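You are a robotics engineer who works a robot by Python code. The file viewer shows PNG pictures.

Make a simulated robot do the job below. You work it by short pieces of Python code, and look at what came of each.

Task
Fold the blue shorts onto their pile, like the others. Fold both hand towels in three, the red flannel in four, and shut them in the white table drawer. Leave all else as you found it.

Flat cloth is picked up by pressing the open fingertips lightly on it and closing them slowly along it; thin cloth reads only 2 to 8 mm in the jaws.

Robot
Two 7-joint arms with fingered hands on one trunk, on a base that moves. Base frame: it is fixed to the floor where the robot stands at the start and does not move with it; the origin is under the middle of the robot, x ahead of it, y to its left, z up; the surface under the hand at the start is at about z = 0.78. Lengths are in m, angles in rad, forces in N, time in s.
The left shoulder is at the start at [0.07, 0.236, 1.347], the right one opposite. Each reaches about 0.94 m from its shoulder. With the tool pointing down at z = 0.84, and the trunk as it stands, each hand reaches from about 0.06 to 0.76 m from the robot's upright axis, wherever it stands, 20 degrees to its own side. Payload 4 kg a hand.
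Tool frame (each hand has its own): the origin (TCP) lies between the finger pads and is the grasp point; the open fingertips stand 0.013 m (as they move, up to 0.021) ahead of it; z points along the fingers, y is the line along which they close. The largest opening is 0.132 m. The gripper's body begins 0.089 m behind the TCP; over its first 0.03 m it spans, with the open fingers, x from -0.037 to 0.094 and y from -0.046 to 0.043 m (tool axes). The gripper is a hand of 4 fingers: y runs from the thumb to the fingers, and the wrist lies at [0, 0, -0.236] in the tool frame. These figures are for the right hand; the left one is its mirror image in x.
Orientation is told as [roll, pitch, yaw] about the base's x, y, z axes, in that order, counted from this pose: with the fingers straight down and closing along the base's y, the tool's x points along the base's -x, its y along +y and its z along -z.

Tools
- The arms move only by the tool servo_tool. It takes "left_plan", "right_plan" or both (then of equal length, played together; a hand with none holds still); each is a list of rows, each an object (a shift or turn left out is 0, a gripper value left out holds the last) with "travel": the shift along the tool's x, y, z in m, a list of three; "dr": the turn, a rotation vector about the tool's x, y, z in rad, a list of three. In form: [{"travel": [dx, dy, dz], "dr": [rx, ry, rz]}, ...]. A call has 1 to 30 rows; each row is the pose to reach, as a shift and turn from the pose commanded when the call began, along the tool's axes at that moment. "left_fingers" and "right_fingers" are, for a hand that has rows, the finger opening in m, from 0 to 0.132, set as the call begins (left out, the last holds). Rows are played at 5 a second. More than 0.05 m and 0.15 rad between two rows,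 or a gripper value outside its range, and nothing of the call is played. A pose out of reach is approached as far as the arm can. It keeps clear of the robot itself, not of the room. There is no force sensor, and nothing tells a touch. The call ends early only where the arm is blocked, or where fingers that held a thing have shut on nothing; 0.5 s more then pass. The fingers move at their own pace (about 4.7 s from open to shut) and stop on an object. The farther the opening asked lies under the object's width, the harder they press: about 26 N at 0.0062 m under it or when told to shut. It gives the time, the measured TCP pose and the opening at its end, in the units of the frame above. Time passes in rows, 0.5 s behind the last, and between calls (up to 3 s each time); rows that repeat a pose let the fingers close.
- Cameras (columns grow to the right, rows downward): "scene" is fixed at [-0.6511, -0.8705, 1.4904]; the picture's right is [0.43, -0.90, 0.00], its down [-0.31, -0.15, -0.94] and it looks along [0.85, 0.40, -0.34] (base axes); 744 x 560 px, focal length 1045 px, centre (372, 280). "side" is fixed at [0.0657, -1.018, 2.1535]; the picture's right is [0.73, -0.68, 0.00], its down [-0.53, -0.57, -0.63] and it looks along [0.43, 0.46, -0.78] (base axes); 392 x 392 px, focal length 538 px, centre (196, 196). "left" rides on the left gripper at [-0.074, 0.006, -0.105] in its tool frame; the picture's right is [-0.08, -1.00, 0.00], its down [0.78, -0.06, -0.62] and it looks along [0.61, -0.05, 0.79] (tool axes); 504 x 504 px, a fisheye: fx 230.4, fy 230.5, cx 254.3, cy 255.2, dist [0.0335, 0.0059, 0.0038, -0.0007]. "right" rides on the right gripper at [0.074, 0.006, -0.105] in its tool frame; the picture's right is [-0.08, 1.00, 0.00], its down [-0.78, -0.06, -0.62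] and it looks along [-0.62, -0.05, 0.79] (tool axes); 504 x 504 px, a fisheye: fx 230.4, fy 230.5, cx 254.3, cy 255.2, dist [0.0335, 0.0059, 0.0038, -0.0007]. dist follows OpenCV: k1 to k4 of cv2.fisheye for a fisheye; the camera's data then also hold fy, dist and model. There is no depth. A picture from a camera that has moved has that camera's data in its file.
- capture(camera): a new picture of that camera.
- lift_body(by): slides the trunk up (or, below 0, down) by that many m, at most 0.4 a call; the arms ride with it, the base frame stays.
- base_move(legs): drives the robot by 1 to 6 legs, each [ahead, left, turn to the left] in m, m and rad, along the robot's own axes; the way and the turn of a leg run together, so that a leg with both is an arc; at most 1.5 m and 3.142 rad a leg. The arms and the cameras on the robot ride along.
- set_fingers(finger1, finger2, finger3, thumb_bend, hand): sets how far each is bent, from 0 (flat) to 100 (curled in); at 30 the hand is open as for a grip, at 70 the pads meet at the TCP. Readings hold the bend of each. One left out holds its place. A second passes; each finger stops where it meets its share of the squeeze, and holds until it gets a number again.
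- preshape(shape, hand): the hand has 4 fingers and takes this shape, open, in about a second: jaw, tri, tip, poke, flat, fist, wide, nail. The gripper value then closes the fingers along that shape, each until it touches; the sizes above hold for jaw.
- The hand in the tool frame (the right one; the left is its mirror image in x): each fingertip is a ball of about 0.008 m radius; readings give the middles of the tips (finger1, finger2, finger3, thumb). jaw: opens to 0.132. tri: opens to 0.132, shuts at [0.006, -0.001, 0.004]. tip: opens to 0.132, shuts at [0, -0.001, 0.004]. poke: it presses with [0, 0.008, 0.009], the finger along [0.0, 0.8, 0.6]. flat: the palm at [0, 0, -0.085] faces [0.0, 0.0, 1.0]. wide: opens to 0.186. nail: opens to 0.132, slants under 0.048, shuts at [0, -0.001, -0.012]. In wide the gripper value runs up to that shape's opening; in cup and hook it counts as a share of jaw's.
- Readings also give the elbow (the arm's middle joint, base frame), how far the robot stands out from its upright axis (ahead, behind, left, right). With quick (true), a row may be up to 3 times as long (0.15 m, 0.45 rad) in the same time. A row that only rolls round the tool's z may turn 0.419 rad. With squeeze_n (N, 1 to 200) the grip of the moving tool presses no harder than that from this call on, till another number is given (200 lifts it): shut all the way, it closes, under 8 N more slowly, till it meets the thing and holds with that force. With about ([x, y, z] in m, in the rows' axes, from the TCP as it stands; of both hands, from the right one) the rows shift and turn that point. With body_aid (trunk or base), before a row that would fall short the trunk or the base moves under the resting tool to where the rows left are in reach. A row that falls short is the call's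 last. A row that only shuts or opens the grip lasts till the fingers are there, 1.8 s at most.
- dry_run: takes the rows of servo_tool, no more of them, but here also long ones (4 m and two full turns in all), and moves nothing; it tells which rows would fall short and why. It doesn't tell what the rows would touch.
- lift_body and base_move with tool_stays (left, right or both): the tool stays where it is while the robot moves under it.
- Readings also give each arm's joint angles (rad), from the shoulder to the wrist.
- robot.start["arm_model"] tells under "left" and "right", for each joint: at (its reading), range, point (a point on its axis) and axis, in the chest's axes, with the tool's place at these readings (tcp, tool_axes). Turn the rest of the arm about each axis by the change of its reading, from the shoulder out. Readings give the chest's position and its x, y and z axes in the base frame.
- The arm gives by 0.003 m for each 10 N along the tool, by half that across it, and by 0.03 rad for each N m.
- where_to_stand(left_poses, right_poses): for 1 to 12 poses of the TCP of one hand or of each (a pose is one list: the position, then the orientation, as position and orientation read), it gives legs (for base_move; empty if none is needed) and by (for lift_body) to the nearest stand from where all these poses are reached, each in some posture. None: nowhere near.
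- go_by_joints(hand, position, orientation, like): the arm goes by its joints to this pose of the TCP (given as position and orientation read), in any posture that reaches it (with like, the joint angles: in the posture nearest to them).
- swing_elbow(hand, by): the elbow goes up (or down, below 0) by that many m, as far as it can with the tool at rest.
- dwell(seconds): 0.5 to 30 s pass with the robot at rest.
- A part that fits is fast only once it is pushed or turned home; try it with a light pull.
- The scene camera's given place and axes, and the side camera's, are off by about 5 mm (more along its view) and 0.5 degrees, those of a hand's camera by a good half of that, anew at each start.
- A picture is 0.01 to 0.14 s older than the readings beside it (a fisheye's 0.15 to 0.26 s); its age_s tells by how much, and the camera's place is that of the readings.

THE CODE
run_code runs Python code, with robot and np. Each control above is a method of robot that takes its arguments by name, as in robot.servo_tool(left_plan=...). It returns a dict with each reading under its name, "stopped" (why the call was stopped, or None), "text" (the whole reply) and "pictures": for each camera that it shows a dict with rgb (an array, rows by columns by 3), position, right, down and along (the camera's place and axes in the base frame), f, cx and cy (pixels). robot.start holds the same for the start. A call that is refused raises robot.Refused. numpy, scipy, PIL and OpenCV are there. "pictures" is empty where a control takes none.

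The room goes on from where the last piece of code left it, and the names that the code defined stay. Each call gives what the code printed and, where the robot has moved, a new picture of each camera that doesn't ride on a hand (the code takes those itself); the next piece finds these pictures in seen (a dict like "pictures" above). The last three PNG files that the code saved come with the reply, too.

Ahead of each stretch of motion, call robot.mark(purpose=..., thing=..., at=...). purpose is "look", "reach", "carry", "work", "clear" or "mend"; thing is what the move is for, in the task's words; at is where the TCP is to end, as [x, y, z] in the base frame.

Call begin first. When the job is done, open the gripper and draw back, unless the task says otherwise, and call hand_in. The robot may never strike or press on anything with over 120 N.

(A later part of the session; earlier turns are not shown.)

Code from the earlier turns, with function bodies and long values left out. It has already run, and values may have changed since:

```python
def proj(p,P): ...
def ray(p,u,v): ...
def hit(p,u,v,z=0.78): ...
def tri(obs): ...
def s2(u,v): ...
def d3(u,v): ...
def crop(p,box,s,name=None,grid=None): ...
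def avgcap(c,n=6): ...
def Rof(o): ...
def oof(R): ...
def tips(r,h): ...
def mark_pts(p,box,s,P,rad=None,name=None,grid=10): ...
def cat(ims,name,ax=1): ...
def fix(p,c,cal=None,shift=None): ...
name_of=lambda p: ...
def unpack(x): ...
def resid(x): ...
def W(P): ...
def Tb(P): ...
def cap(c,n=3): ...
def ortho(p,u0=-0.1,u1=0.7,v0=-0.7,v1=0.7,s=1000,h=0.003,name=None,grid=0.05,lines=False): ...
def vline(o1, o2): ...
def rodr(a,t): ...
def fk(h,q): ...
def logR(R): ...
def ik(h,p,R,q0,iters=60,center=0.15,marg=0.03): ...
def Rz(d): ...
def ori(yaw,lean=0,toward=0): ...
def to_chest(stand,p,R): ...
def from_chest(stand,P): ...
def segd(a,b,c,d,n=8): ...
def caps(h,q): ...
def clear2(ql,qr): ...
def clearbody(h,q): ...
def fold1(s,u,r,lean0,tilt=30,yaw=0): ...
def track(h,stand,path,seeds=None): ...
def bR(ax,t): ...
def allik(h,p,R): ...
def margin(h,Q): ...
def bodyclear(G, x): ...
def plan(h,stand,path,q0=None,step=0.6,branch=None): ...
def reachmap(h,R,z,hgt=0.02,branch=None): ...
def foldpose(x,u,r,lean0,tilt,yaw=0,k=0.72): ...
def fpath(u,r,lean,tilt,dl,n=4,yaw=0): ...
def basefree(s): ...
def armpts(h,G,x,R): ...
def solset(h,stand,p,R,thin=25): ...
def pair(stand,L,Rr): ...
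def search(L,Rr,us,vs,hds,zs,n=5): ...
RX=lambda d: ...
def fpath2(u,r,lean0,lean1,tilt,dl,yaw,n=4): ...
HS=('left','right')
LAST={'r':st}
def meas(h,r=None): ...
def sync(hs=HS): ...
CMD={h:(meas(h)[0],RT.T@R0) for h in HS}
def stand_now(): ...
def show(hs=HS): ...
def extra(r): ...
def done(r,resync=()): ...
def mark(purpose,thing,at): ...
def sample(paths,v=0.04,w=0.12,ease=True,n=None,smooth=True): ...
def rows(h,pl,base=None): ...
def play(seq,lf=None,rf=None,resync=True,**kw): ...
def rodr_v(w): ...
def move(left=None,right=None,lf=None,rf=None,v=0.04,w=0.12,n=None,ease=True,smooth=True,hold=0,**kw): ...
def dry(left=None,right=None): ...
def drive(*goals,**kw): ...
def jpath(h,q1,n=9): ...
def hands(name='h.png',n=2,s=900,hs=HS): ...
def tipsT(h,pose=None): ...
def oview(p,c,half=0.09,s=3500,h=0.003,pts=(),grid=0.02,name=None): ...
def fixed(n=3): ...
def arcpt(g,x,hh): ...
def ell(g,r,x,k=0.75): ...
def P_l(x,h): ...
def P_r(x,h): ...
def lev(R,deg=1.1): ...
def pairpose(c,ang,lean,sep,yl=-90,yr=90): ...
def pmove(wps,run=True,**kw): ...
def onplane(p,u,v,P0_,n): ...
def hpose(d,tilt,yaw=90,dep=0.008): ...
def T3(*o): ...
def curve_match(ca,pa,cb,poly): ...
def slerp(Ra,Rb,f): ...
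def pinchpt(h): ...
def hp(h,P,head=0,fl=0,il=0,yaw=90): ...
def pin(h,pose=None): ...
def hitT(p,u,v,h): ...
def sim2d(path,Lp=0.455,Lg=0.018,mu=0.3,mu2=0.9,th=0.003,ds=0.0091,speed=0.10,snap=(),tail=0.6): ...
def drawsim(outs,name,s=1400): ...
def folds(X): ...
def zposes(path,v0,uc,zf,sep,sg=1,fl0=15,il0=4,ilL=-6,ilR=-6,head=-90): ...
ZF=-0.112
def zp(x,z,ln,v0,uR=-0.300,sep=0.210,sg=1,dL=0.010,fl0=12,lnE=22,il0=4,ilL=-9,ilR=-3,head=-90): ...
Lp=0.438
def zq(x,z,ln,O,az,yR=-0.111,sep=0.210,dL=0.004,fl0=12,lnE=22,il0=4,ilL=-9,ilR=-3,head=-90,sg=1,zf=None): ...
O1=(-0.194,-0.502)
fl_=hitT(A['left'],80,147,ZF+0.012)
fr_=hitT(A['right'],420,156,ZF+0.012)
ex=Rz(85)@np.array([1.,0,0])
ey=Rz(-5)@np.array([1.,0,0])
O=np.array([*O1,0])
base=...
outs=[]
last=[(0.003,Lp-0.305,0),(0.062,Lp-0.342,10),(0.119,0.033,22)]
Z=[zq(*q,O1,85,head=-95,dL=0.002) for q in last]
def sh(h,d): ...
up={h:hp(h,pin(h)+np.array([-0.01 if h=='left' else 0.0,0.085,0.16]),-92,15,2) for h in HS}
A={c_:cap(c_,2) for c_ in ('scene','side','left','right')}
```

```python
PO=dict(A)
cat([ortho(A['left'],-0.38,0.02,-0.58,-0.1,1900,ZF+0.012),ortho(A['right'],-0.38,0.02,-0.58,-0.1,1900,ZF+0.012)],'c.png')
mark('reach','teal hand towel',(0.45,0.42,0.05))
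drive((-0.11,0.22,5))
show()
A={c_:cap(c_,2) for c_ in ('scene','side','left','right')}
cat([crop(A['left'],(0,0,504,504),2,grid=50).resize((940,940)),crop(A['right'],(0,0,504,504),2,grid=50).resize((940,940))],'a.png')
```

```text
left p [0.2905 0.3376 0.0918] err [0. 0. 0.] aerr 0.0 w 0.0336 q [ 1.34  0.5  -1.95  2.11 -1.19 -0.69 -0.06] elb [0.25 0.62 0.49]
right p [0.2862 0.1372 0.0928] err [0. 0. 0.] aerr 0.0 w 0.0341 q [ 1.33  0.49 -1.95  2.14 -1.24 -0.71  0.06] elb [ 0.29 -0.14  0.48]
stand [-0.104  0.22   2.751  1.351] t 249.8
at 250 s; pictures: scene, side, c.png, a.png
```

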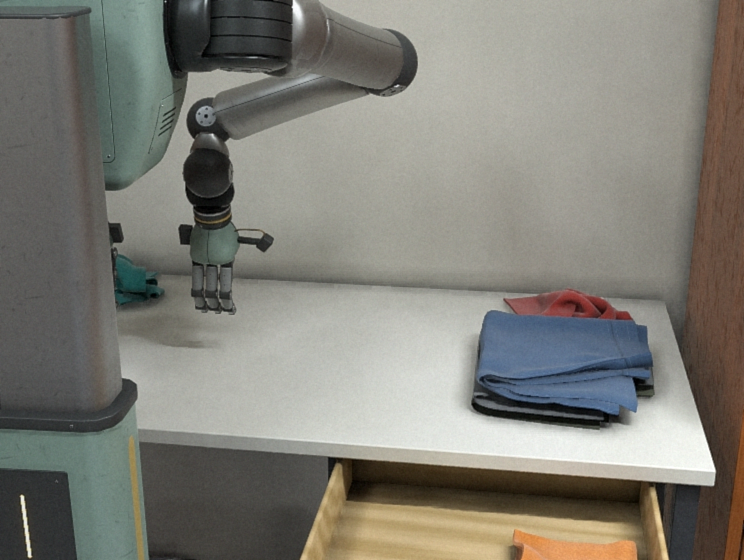

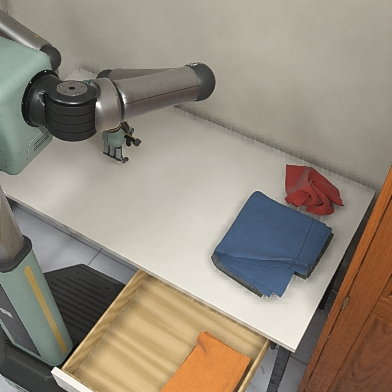

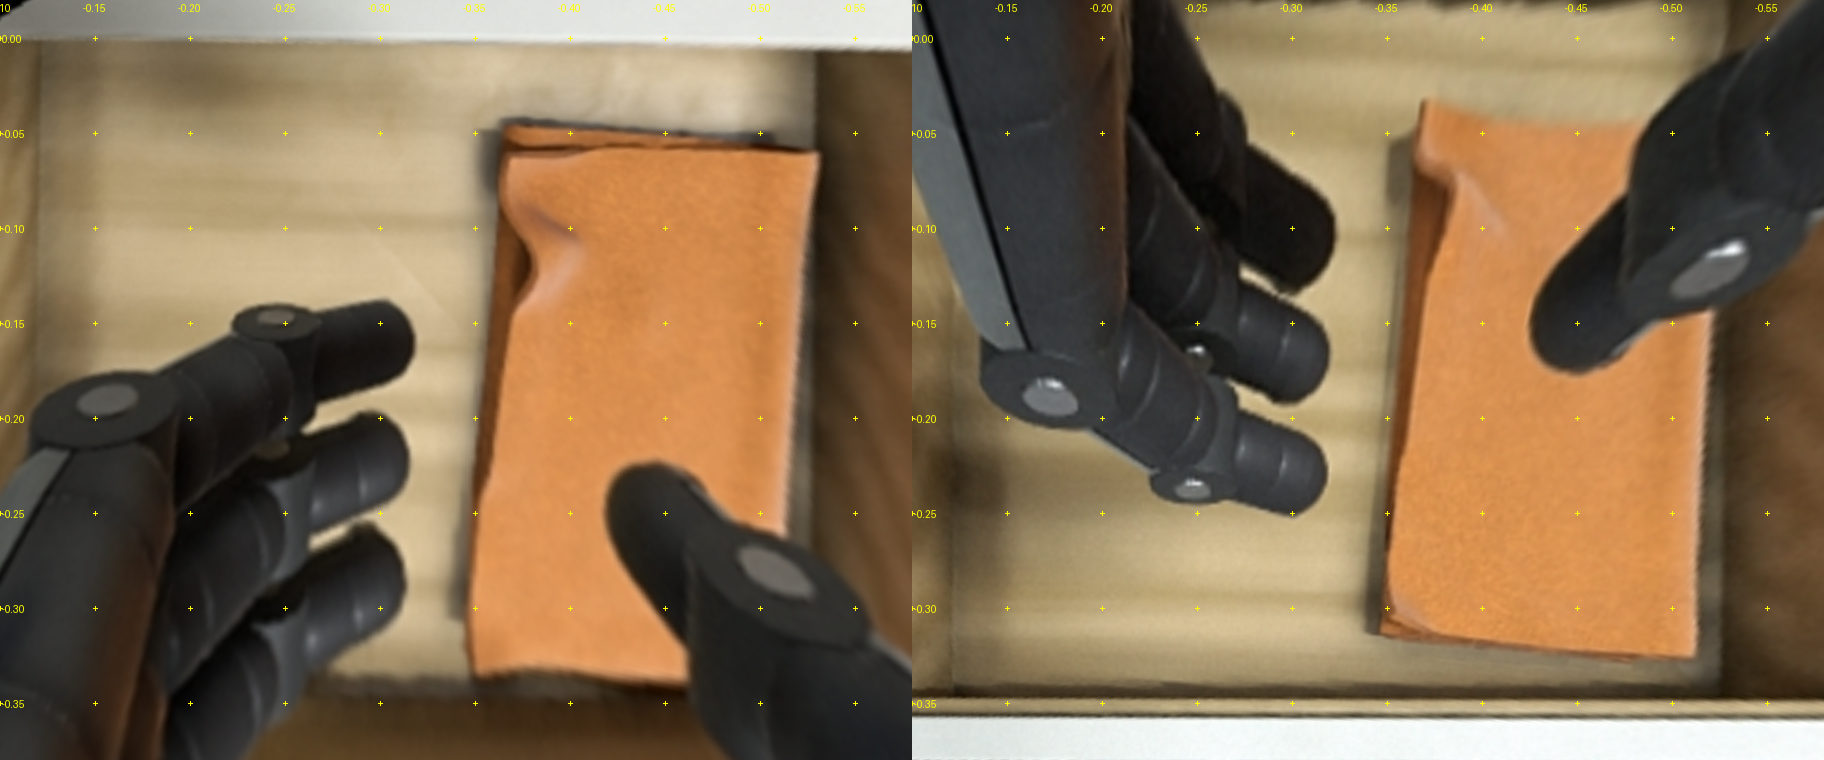

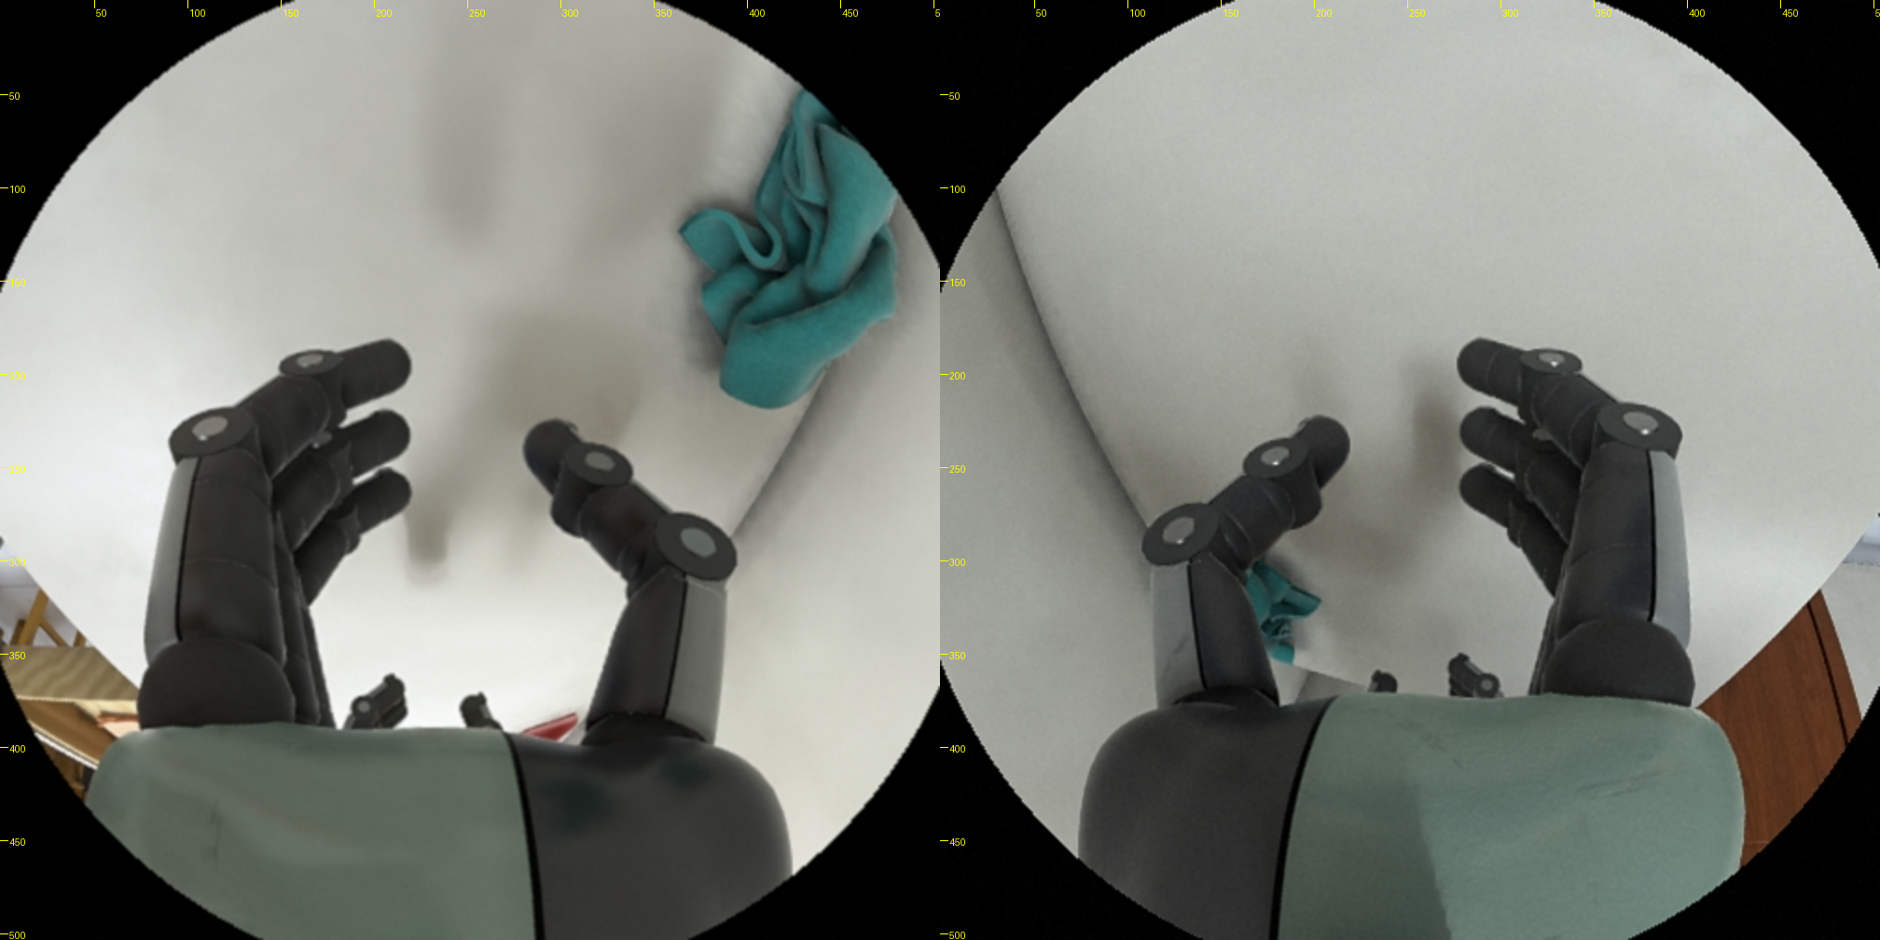

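```python
A={c_:cap(c_,4) for c_ in ('scene','left','right')}
cat([crop(A['left'],(345,40,495,230),6,grid=10),crop(A['right'],(150,290,220,365),12,grid=10)],'a.png')
crop(A['scene'],(105,245,175,315),10,'b.png',grid=10)
print(T3(('left',363,123),('right',204,321)))
```

```text
(array([0.417, 0.403, 0.004]), array([0.0005, 0.0005]))
at 250 s; pictures: a.png, b.png
```

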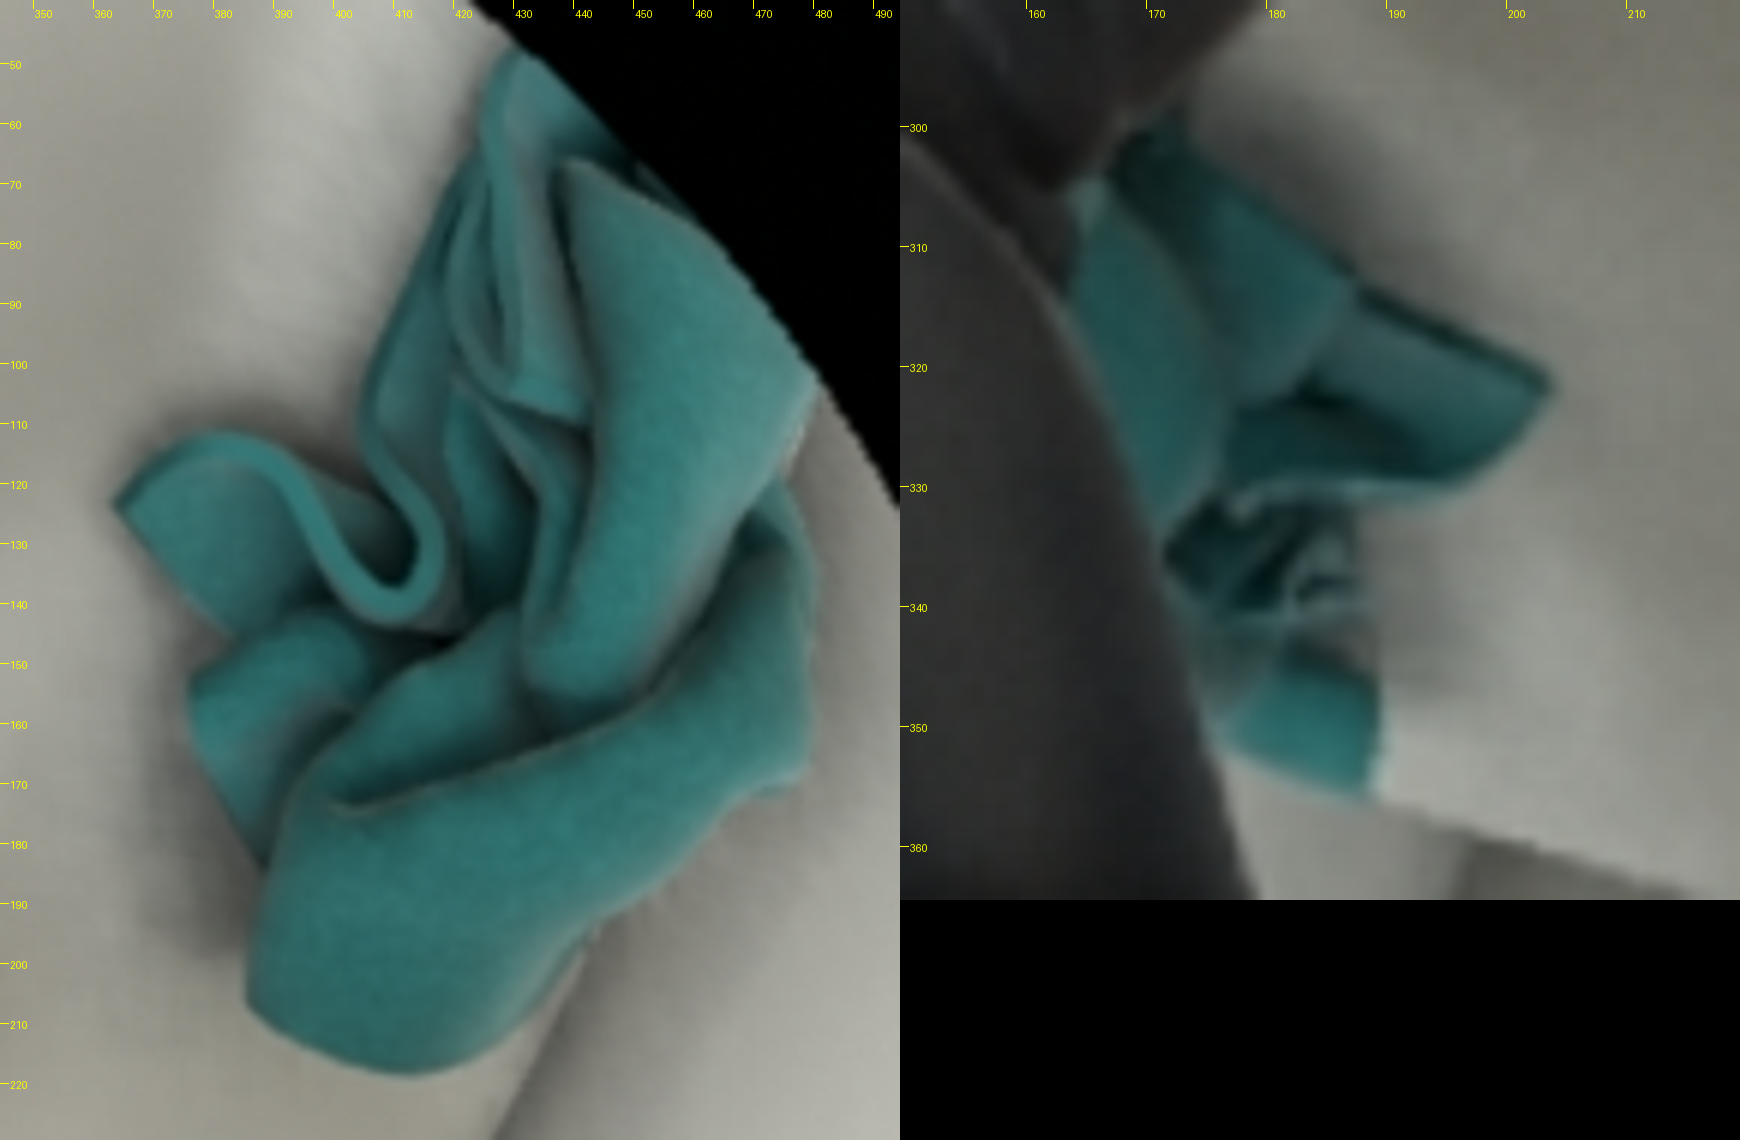

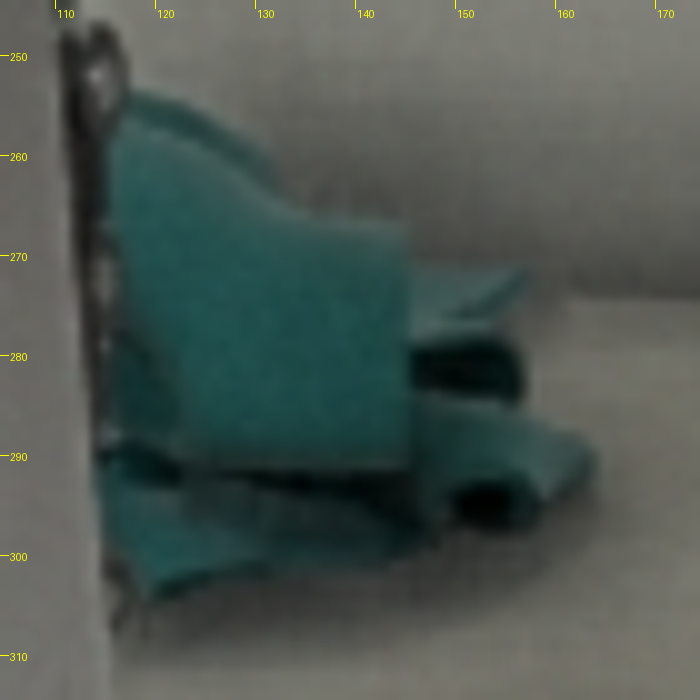

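```python
print('rising edge',curve_match('left',[(368,118),(374,114),(381,113),(390,117),(396,125),(402,136),(409,141)],'right',[(204,321),(201,325),(197,329.5),(190,330),(182,330),(177,332)]))
print('low edge',curve_match('left',[(370,132),(377,140),(383,146)],'right',[(204,321),(195,317),(187,313),(175,305)]))
print('flap corner?',T3(('left',386,207),('scene',145,291)),T3(('left',386,207),('scene',145,267)))
print('flap',curve_match('left',[(386,195),(388,183),(395,168),(395,213),(412,219),(430,213),(445,194)],'scene',[(116,290),(145,291),(145,267),(133,265),(117,255)]))
print('scene corner',T3(('left',363,123),('scene',119,304)), proj(A['scene'],W(np.array([0.417,0.403,0.004]))))
print('second',T3(('left',376,153),('right',187,314)))
im=ortho(A['left'],0.36,0.66,0.28,0.64,2800,0.02,'a.png',0.02)
```

```text
rising edge [[0.421 0.409 0.006 0.   ]
 [0.425 0.415 0.008 0.   ]
 [0.428 0.418 0.014 0.   ]
 [0.435 0.417 0.02  0.   ]
 [0.44  0.411 0.025 0.   ]
 [0.445 0.403 0.032 0.   ]
 [0.451 0.401 0.037 0.   ]]
low edge [[0.429 0.396 0.005 0.   ]
 [0.441 0.39  0.005 0.   ]
 [0.454 0.385 0.004 0.   ]]
flap corner? (array([0.45 , 0.331, 0.036]), array([0.0032, 0.0032])) (array([0.436, 0.333, 0.07 ]), array([0.0163, 0.0163]))
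flap [[0.452 0.341 0.033 0.   ]
 [0.446 0.355 0.034 0.   ]
 [0.45  0.371 0.032 0.   ]
 [0.45  0.331 0.053 0.   ]
 [0.46  0.334 0.069 0.   ]
 [0.432 0.359 0.098 0.   ]
 [0.463 0.372 0.087 0.   ]]
scene corner (array([0.433, 0.392, 0.001]), array([0.0144, 0.0144])) [103.358  310.0023]
second (array([0.439, 0.377, 0.012]), array([0.0008, 0.0008]))
at 250 s; pictures: a.png
```

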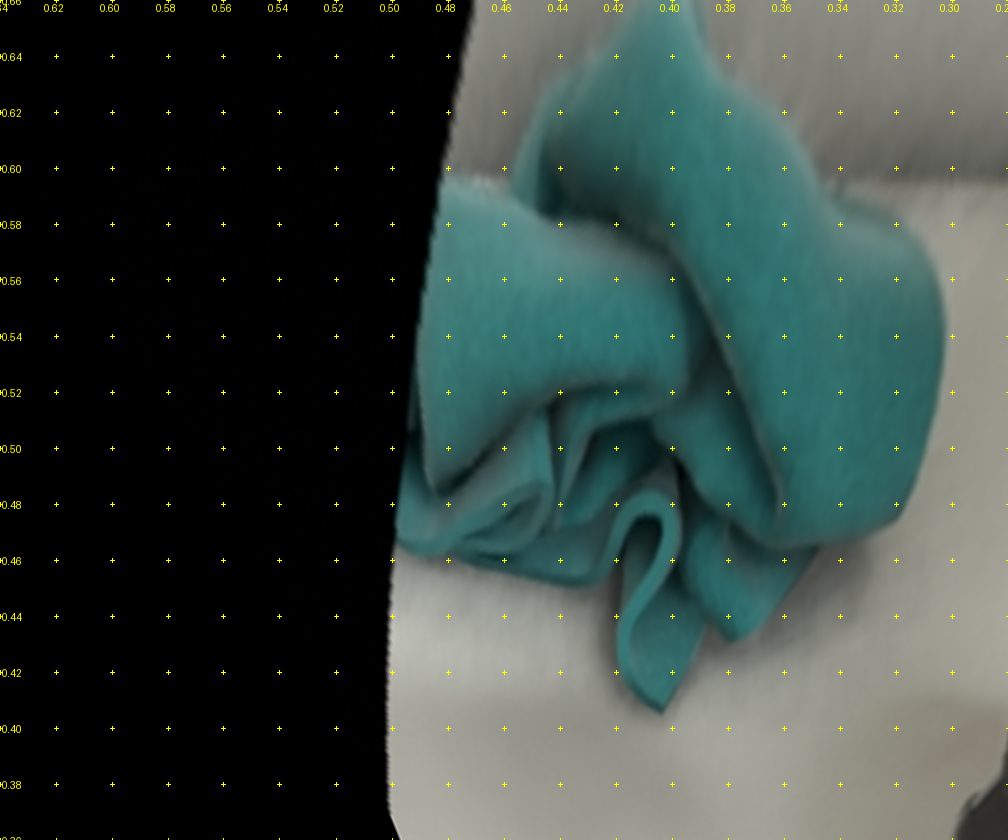

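```python
RR=ori(90,48,90); P2=np.array([0.452,0.349,0.053])
preR=(P2-0.085*RR[:,2],RR); waitL=(np.array([0.30,0.49,0.24]),ori(95,30,-40))
r=dry([waitL],[preR]); r=dry(right=[preR,(P2,RR)])
mark('reach','teal hand towel, first corner',P2)
move(left=[waitL],right=[(np.array([0.37,0.20,0.125]),slerp(CMD['right'][1],RR,0.5)),preR],v=0.035)
show()
A={c_:cap(c_,3) for c_ in ('scene','left','right')}
cat([crop(A['left'],(0,0,504,504),2,grid=50).resize((940,940)),crop(A['right'],(0,0,504,504),2,grid=50).resize((940,940))],'a.png')
```

```text
NOTE: every row is in reach | left fingertips at the last pose, as now bent (base frame): [[0.599, 0.396, 0.998], [0.605, 0.375, 1.007], [0.612, 0.355, 1.015], [0.649, 0.396, 1.026]] | right fingertips at the last pose, as now bent (base frame): [[0.807, 0.216, 0.869], [0.803, 0.23, 0.887], [0.798, 0.245, 0.903], [0.853, 0.243, 0.888]]
NOTE: every row is in reach | right fingertips at the last pose, as now bent (base frame): [[0.789, 0.276, 0.812], [0.785, 0.29, 0.83], [0.78, 0.306, 0.846], [0.835, 0.304, 0.831]]
Traceback (most recent call last):
  File "code118", line 5, in <module>
    move(left=[waitL],right=[(np.array([0.37,0.20,0.125]),slerp(CMD['right'][1],RR,0.5)),preR],v=0.035)
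    ~~~~^^^^^^^^^^^^^^^^^^^^^^^^^^^^^^^^^^^^^^^^^^^^^^^^^^^^^^^^^^^^^^^^^^^^^^^^^^^^^^^^^^^^^^^^^^^^^^^
  File "code20", line 61, in move
    seq=sample({h:p for h,p in (('left',left),('right',right)) if p is not None},v,w,ease,n,smooth)
  File "code20", line 36, in sample
    Pp=np.array([a for a,b in pl]); X=PchipInterpolator(s,Pp)(tt) if smooth and m>2 else np.stack([np.interp(tt,s,Pp[:,j]) for j in range(3)],1)
                                                                                                   ~~~~~~~~~^^^^^^^^^^^^^^
ValueError: fp and xp are not of the same length.
at 250 s; pictures: scene, side
```

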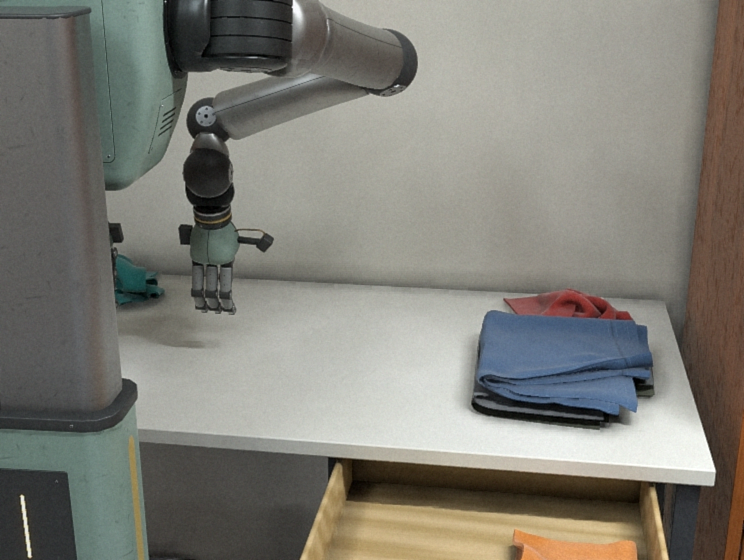

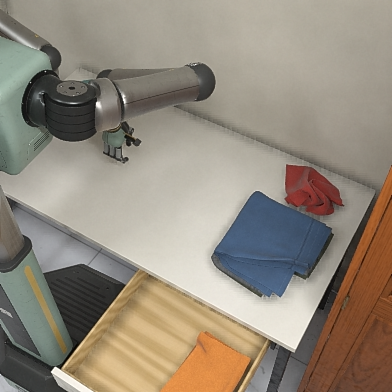

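```python
midL=((CMD['left'][0]+waitL[0])/2,slerp(CMD['left'][1],waitL[1],0.5))
move(left=[midL,waitL],right=[(np.array([0.37,0.21,0.115]),slerp(CMD['right'][1],RR,0.5)),preR],v=0.035)
show()
A={c_:cap(c_,3) for c_ in ('scene','left','right')}
cat([crop(A['left'],(0,0,504,504),2,grid=50).resize((940,940)),crop(A['right'],(0,0,504,504),2,grid=50).resize((940,940))],'a.png')
```

```text
NOTE: left joints allow a turn about the tool's z of: [2.269, -3.665] | right joints allow a turn about the tool's z of: [4.363, -2.793]
left p [0.2991 0.4915 0.2394] err [-0.0003  0.0004 -0.0002] aerr 0.002 w 0.0336 q [ 1.52  1.48 -1.78  2.43 -0.87 -0.26 -0.73] elb [-0.    0.8   0.56]
right p [0.4518 0.286  0.1097] err [-0.0001  0.     -0.0001] aerr 0.001 w 0.0341 q [ 1.15  0.51 -1.69  1.39 -0.54  0.26 -0.7 ] elb [ 0.27 -0.14  0.44]
stand [-0.104  0.22   2.751  1.352] t 252.6
at 253 s; pictures: scene, side, a.png
```

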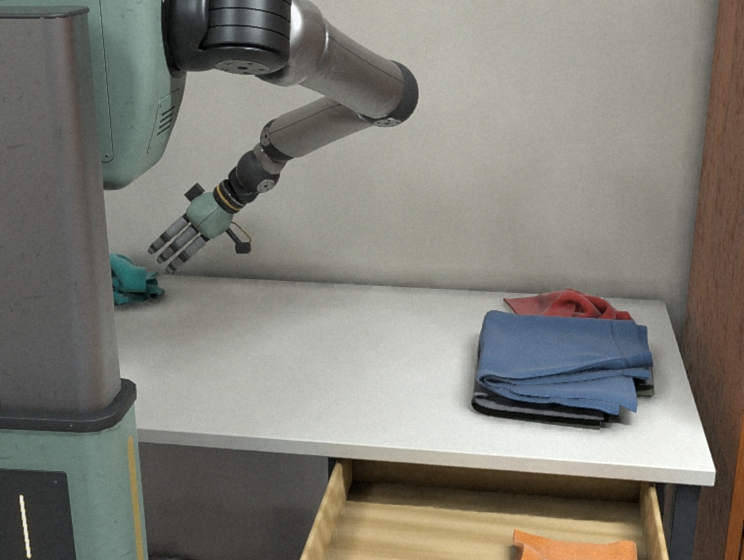

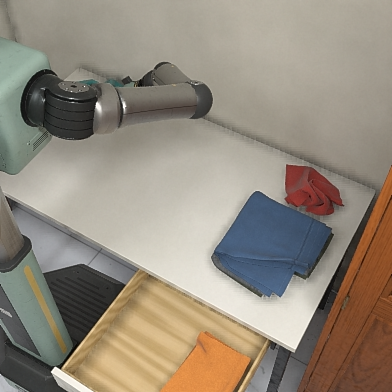

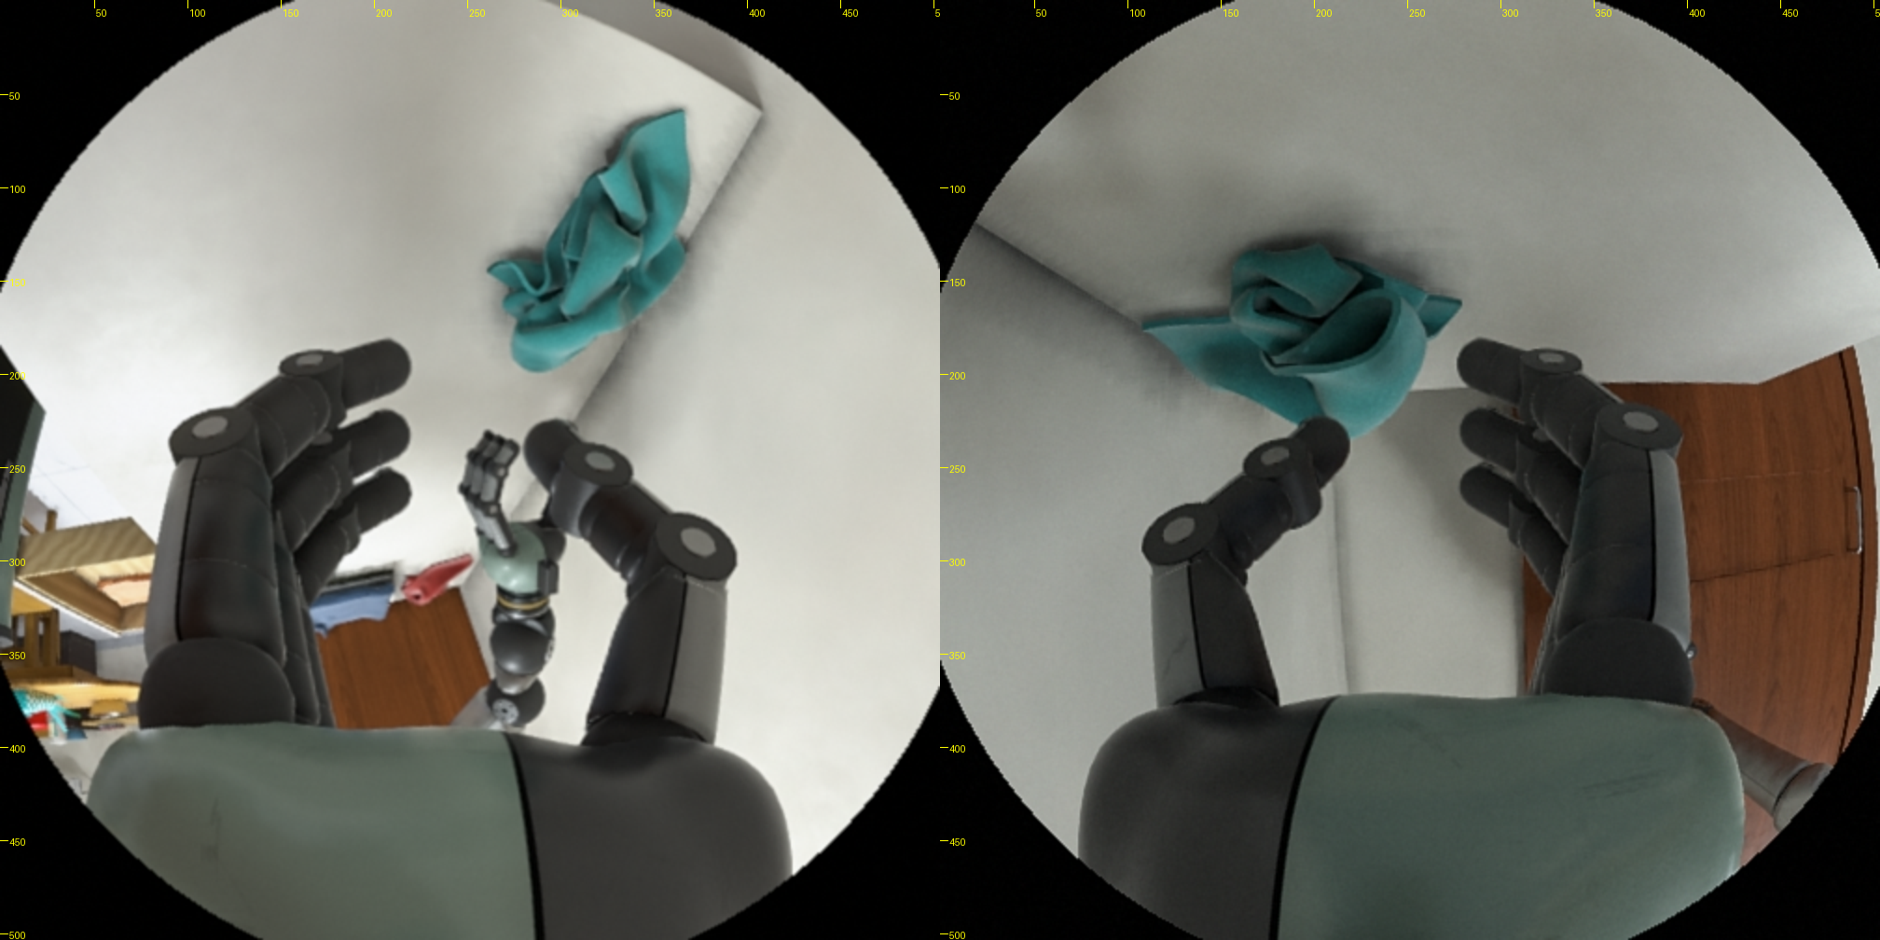

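```python
cat([crop(A['left'],(250,45,380,210),6,grid=10),crop(A['right'],(100,115,285,240),6,grid=10)],'a.png')
print('near',T3(('left',260.5,143),('right',279,160)))
print('far left',hitT(A['left'],365,58,0.004),'wall',hitT(A['right'],108,173,0.006))
print('4th?',T3(('right',200,130),('scene',163,291)),T3(('right',200,130),('scene',148,298)))
print('loop',T3(('right',240,155),('scene',145,291)),T3(('right',172,194),('scene',157,272)))
```

```text
near (array([0.419, 0.405, 0.001]), array([0.0001, 0.0001]))
far left [0.543 0.584 0.004] wall [0.622 0.369 0.006]
4th? (array([0.488, 0.311, 0.018]), array([0.0025, 0.0025])) (array([ 0.497,  0.344, -0.003]), array([0.0047, 0.0047]))
loop (array([0.459, 0.336, 0.029]), array([0.0004, 0.0004])) (array([0.518, 0.334, 0.053]), array([0.0062, 0.0062]))
at 253 s; pictures: a.png
```

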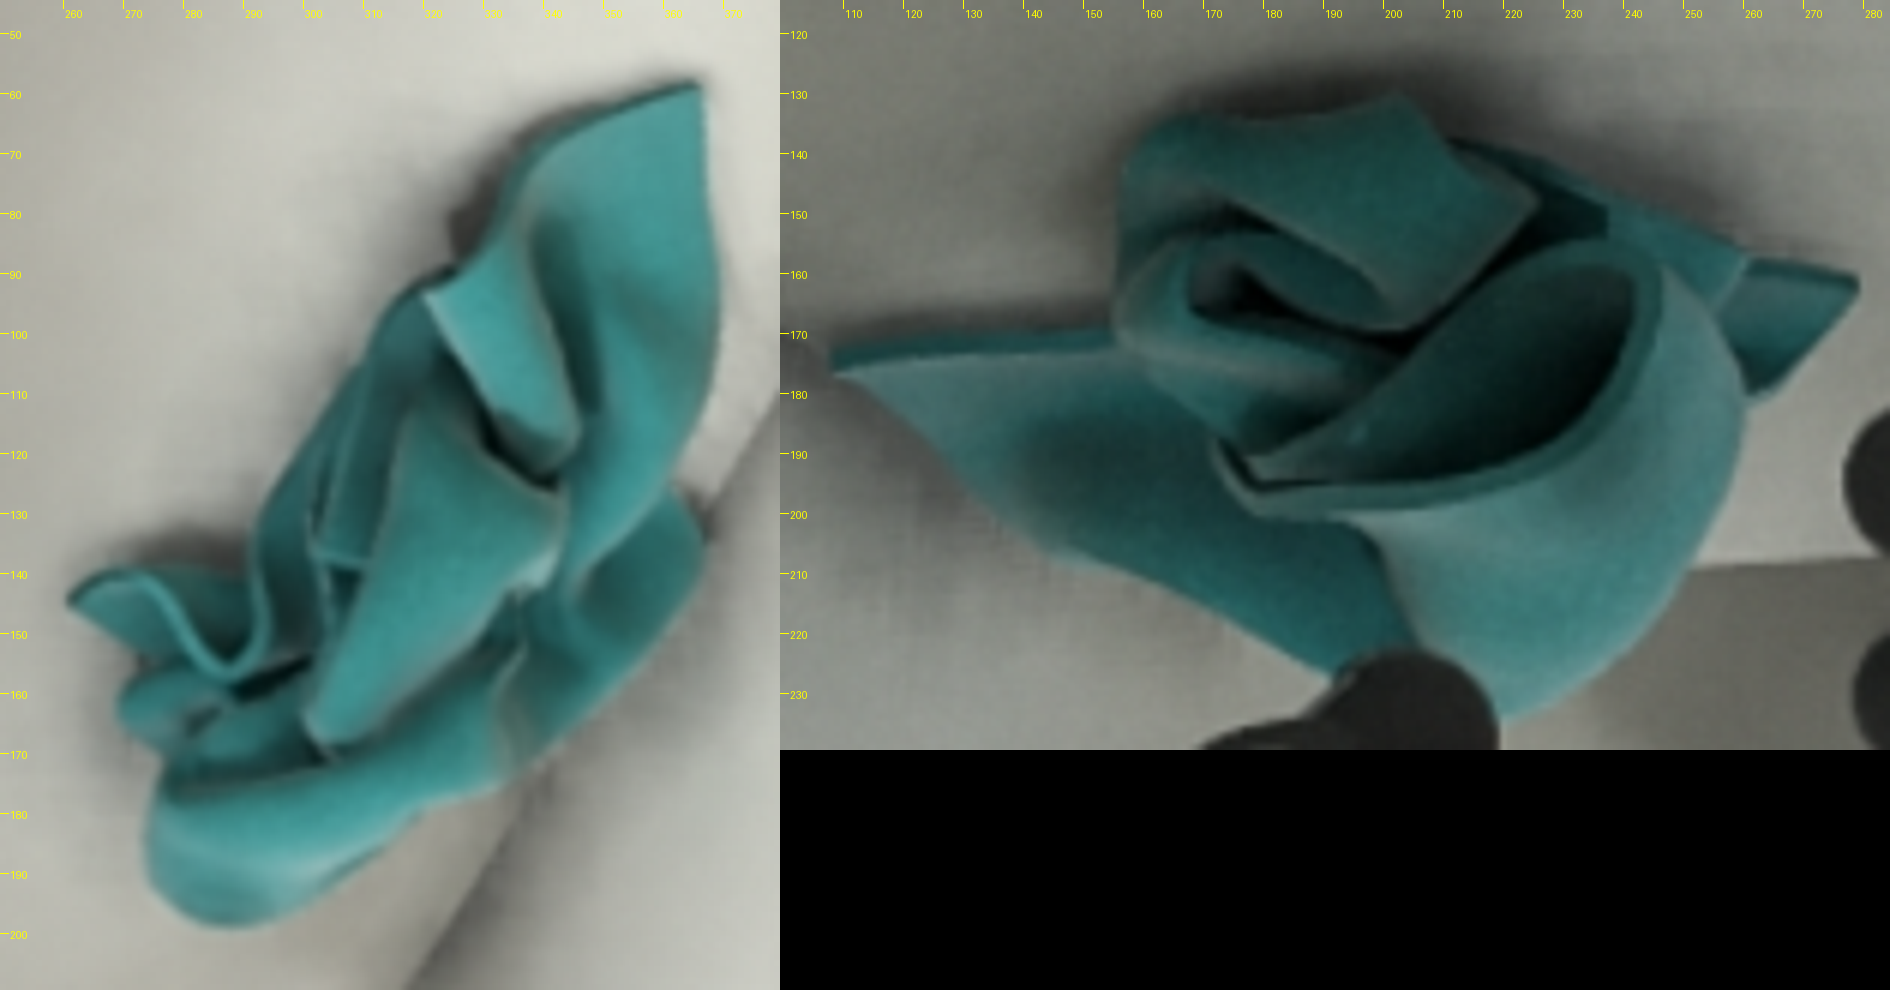

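```python
print(curve_match('right',[(240,155),(244,163),(241,178),(232,190),(220,196),(200,199),(180,199)],'scene',[(145,291),(145,280),(145,268),(150,270),(157,272)]))
print(curve_match('right',[(240,155),(244,163),(241,178),(232,190),(220,196),(200,199),(180,199)],'left',[(274,180),(274,190),(280,197),(290,199),(300,197),(312,187),(320,180)]))
print(curve_match('right',[(230,156),(215,168),(200,180)],'scene',[(145,291),(145,280),(150,277),(157,272)]))
print(tipsT('right').round(3))
```

```text
[[0.459 0.336 0.029 0.   ]
 [0.455 0.334 0.038 0.   ]
 [0.459 0.335 0.052 0.   ]
 [0.464 0.318 0.068 0.   ]
 [0.476 0.333 0.066 0.   ]
 [0.498 0.348 0.062 0.001]
 [0.52  0.358 0.055 0.002]]
[[0.458 0.323 0.036 0.   ]
 [0.455 0.327 0.042 0.   ]
 [0.458 0.328 0.055 0.   ]
 [0.466 0.332 0.063 0.   ]
 [0.476 0.334 0.066 0.   ]
 [0.495 0.341 0.065 0.   ]
 [0.521 0.359 0.056 0.   ]]
[[0.468 0.34  0.027 0.   ]
 [0.483 0.345 0.035 0.   ]
 [0.492 0.329 0.052 0.   ]]
[[0.427 0.275 0.088]
 [0.427 0.29  0.106]
 [0.427 0.306 0.122]
 [0.479 0.289 0.108]]
at 253 s; pictures: none, as the robot has not moved
```

```python
RR=ori(88,54,88); P2=np.array([0.451,0.350,0.046]); T2=P2-0.005*RR[:,2]
move(right=[(np.array([0.451,0.305,0.062]),RR),(T2,RR)],rf=0.027,v=0.018)
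B0=cap('right',1)
move(right=[(T2,RR)],n=1,rf=0.0,hold=5,squeeze_n=12)
show(['right']); print(np.round(LAST['r']['right_fingertips'],4))
B1=cap('right',1)
cat([crop(B0,(120,120,360,330),4,grid=20),crop(B1,(130,120,360,330),4,grid=20)],'a.png')
```

```text
NOTE: right joints allow a turn about the tool's z of: [4.887, -2.967]
NOTE: right joints allow a turn about the tool's z of: [4.887, -2.967]
right p [0.4507 0.3465 0.0489] err [-0.0001  0.0002 -0.    ] aerr 0.003 w 0.0 q [ 1.    0.33 -1.68  1.13 -0.39  0.32 -0.77] elb [ 0.26 -0.08  0.39]
stand [-0.104  0.22   2.751  1.352] t 257.5
[[ 0.0227 -0.0055  0.002 ]
 [ 0.0003  0.0103  0.0079]
 [-0.0231 -0.0027  0.0018]
 [ 0.0006 -0.0074  0.004 ]]
at 258 s; pictures: scene, side, a.png
```

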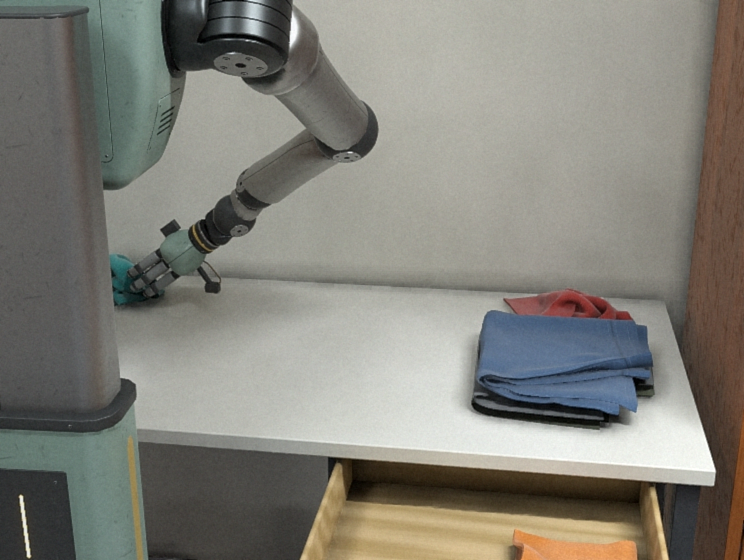

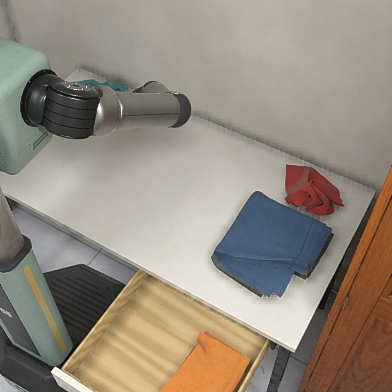

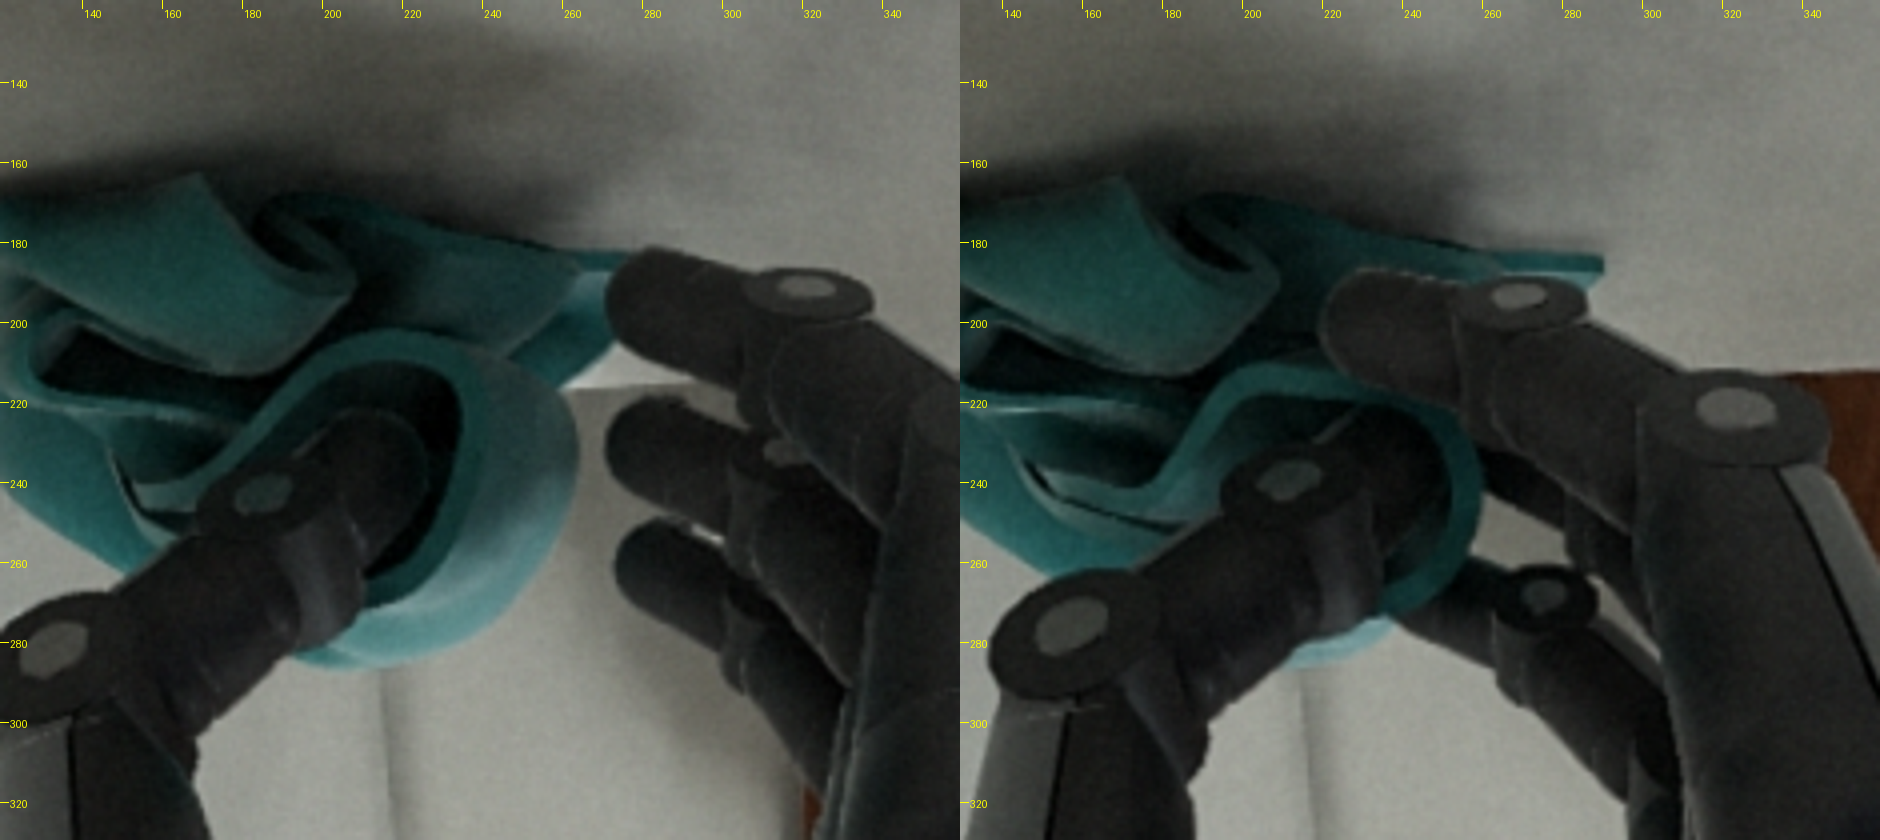

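```python
RH=ori(100,38,35); pH=np.array([0.37,0.17,0.53])
PR=[(np.array([0.45,0.335,0.14]),slerp(RR,RH,0.25)),(np.array([0.43,0.26,0.35]),slerp(RR,RH,0.7)),(pH,RH)]
wl=(np.array([0.30,0.44,0.27]),ori(100,55,-70))
PL=[(CMD['left'][0]+(wl[0]-CMD['left'][0])*f,slerp(CMD['left'][1],wl[1],f)) for f in (0.1,0.5,1)]
r=dry(PL,PR)
assert 'every row is in reach' in (r if isinstance(r,str) else r['text'])
mark('work','teal hand towel (lift to unfold)',pH)
move(left=PL,right=PR,v=0.03)
show(); print(np.round(LAST['r']['right_fingertips'],4))
robot.dwell(seconds=0.5)
A={c_:cap(c_,1) for c_ in ('scene','side','left','right')}
cat([crop(A['left'],(0,0,504,504),2,grid=50).resize((940,940)),crop(A['right'],(0,0,504,504),2,grid=50).resize((940,940))],'a.png')
```

```text
NOTE: every row is in reach | left fingertips at the last pose, as now bent (base frame): [[0.616, 0.335, 1.025], [0.62, 0.322, 1.044], [0.625, 0.309, 1.062], [0.664, 0.349, 1.052]] | right fingertips at the last pose, as now bent (base frame): [[0.799, 0.082, 1.306], [0.778, 0.1, 1.299], [0.774, 0.12, 1.317], [0.789, 0.103, 1.311]]
NOTE: left joints allow a turn about the tool's z of: [2.094, -3.665] | right joints allow a turn about the tool's z of: [2.967, -2.967]
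left p [0.2997 0.4402 0.2699] err [-0.0001  0.0001 -0.    ] aerr 0.001 w 0.0336 q [ 1.41  1.55 -1.83  2.24 -0.46  0.32 -0.78] elb [-0.03  0.81  0.56]
right p [0.37   0.1701 0.5304] err [-0.      0.      0.0001] aerr 0.004 w 0.0 q [ 2.26  0.78 -1.53  2.33 -1.26  0.13  0.01] elb [ 0.19 -0.22  0.75]
stand [-0.104  0.22   2.751  1.352] t 261.9
[[ 0.0227 -0.0055  0.002 ]
 [ 0.0003  0.0103  0.0079]
 [-0.0224 -0.0033  0.0031]
 [ 0.0006 -0.0074  0.004 ]]
at 264 s; pictures: scene, side, a.png
```

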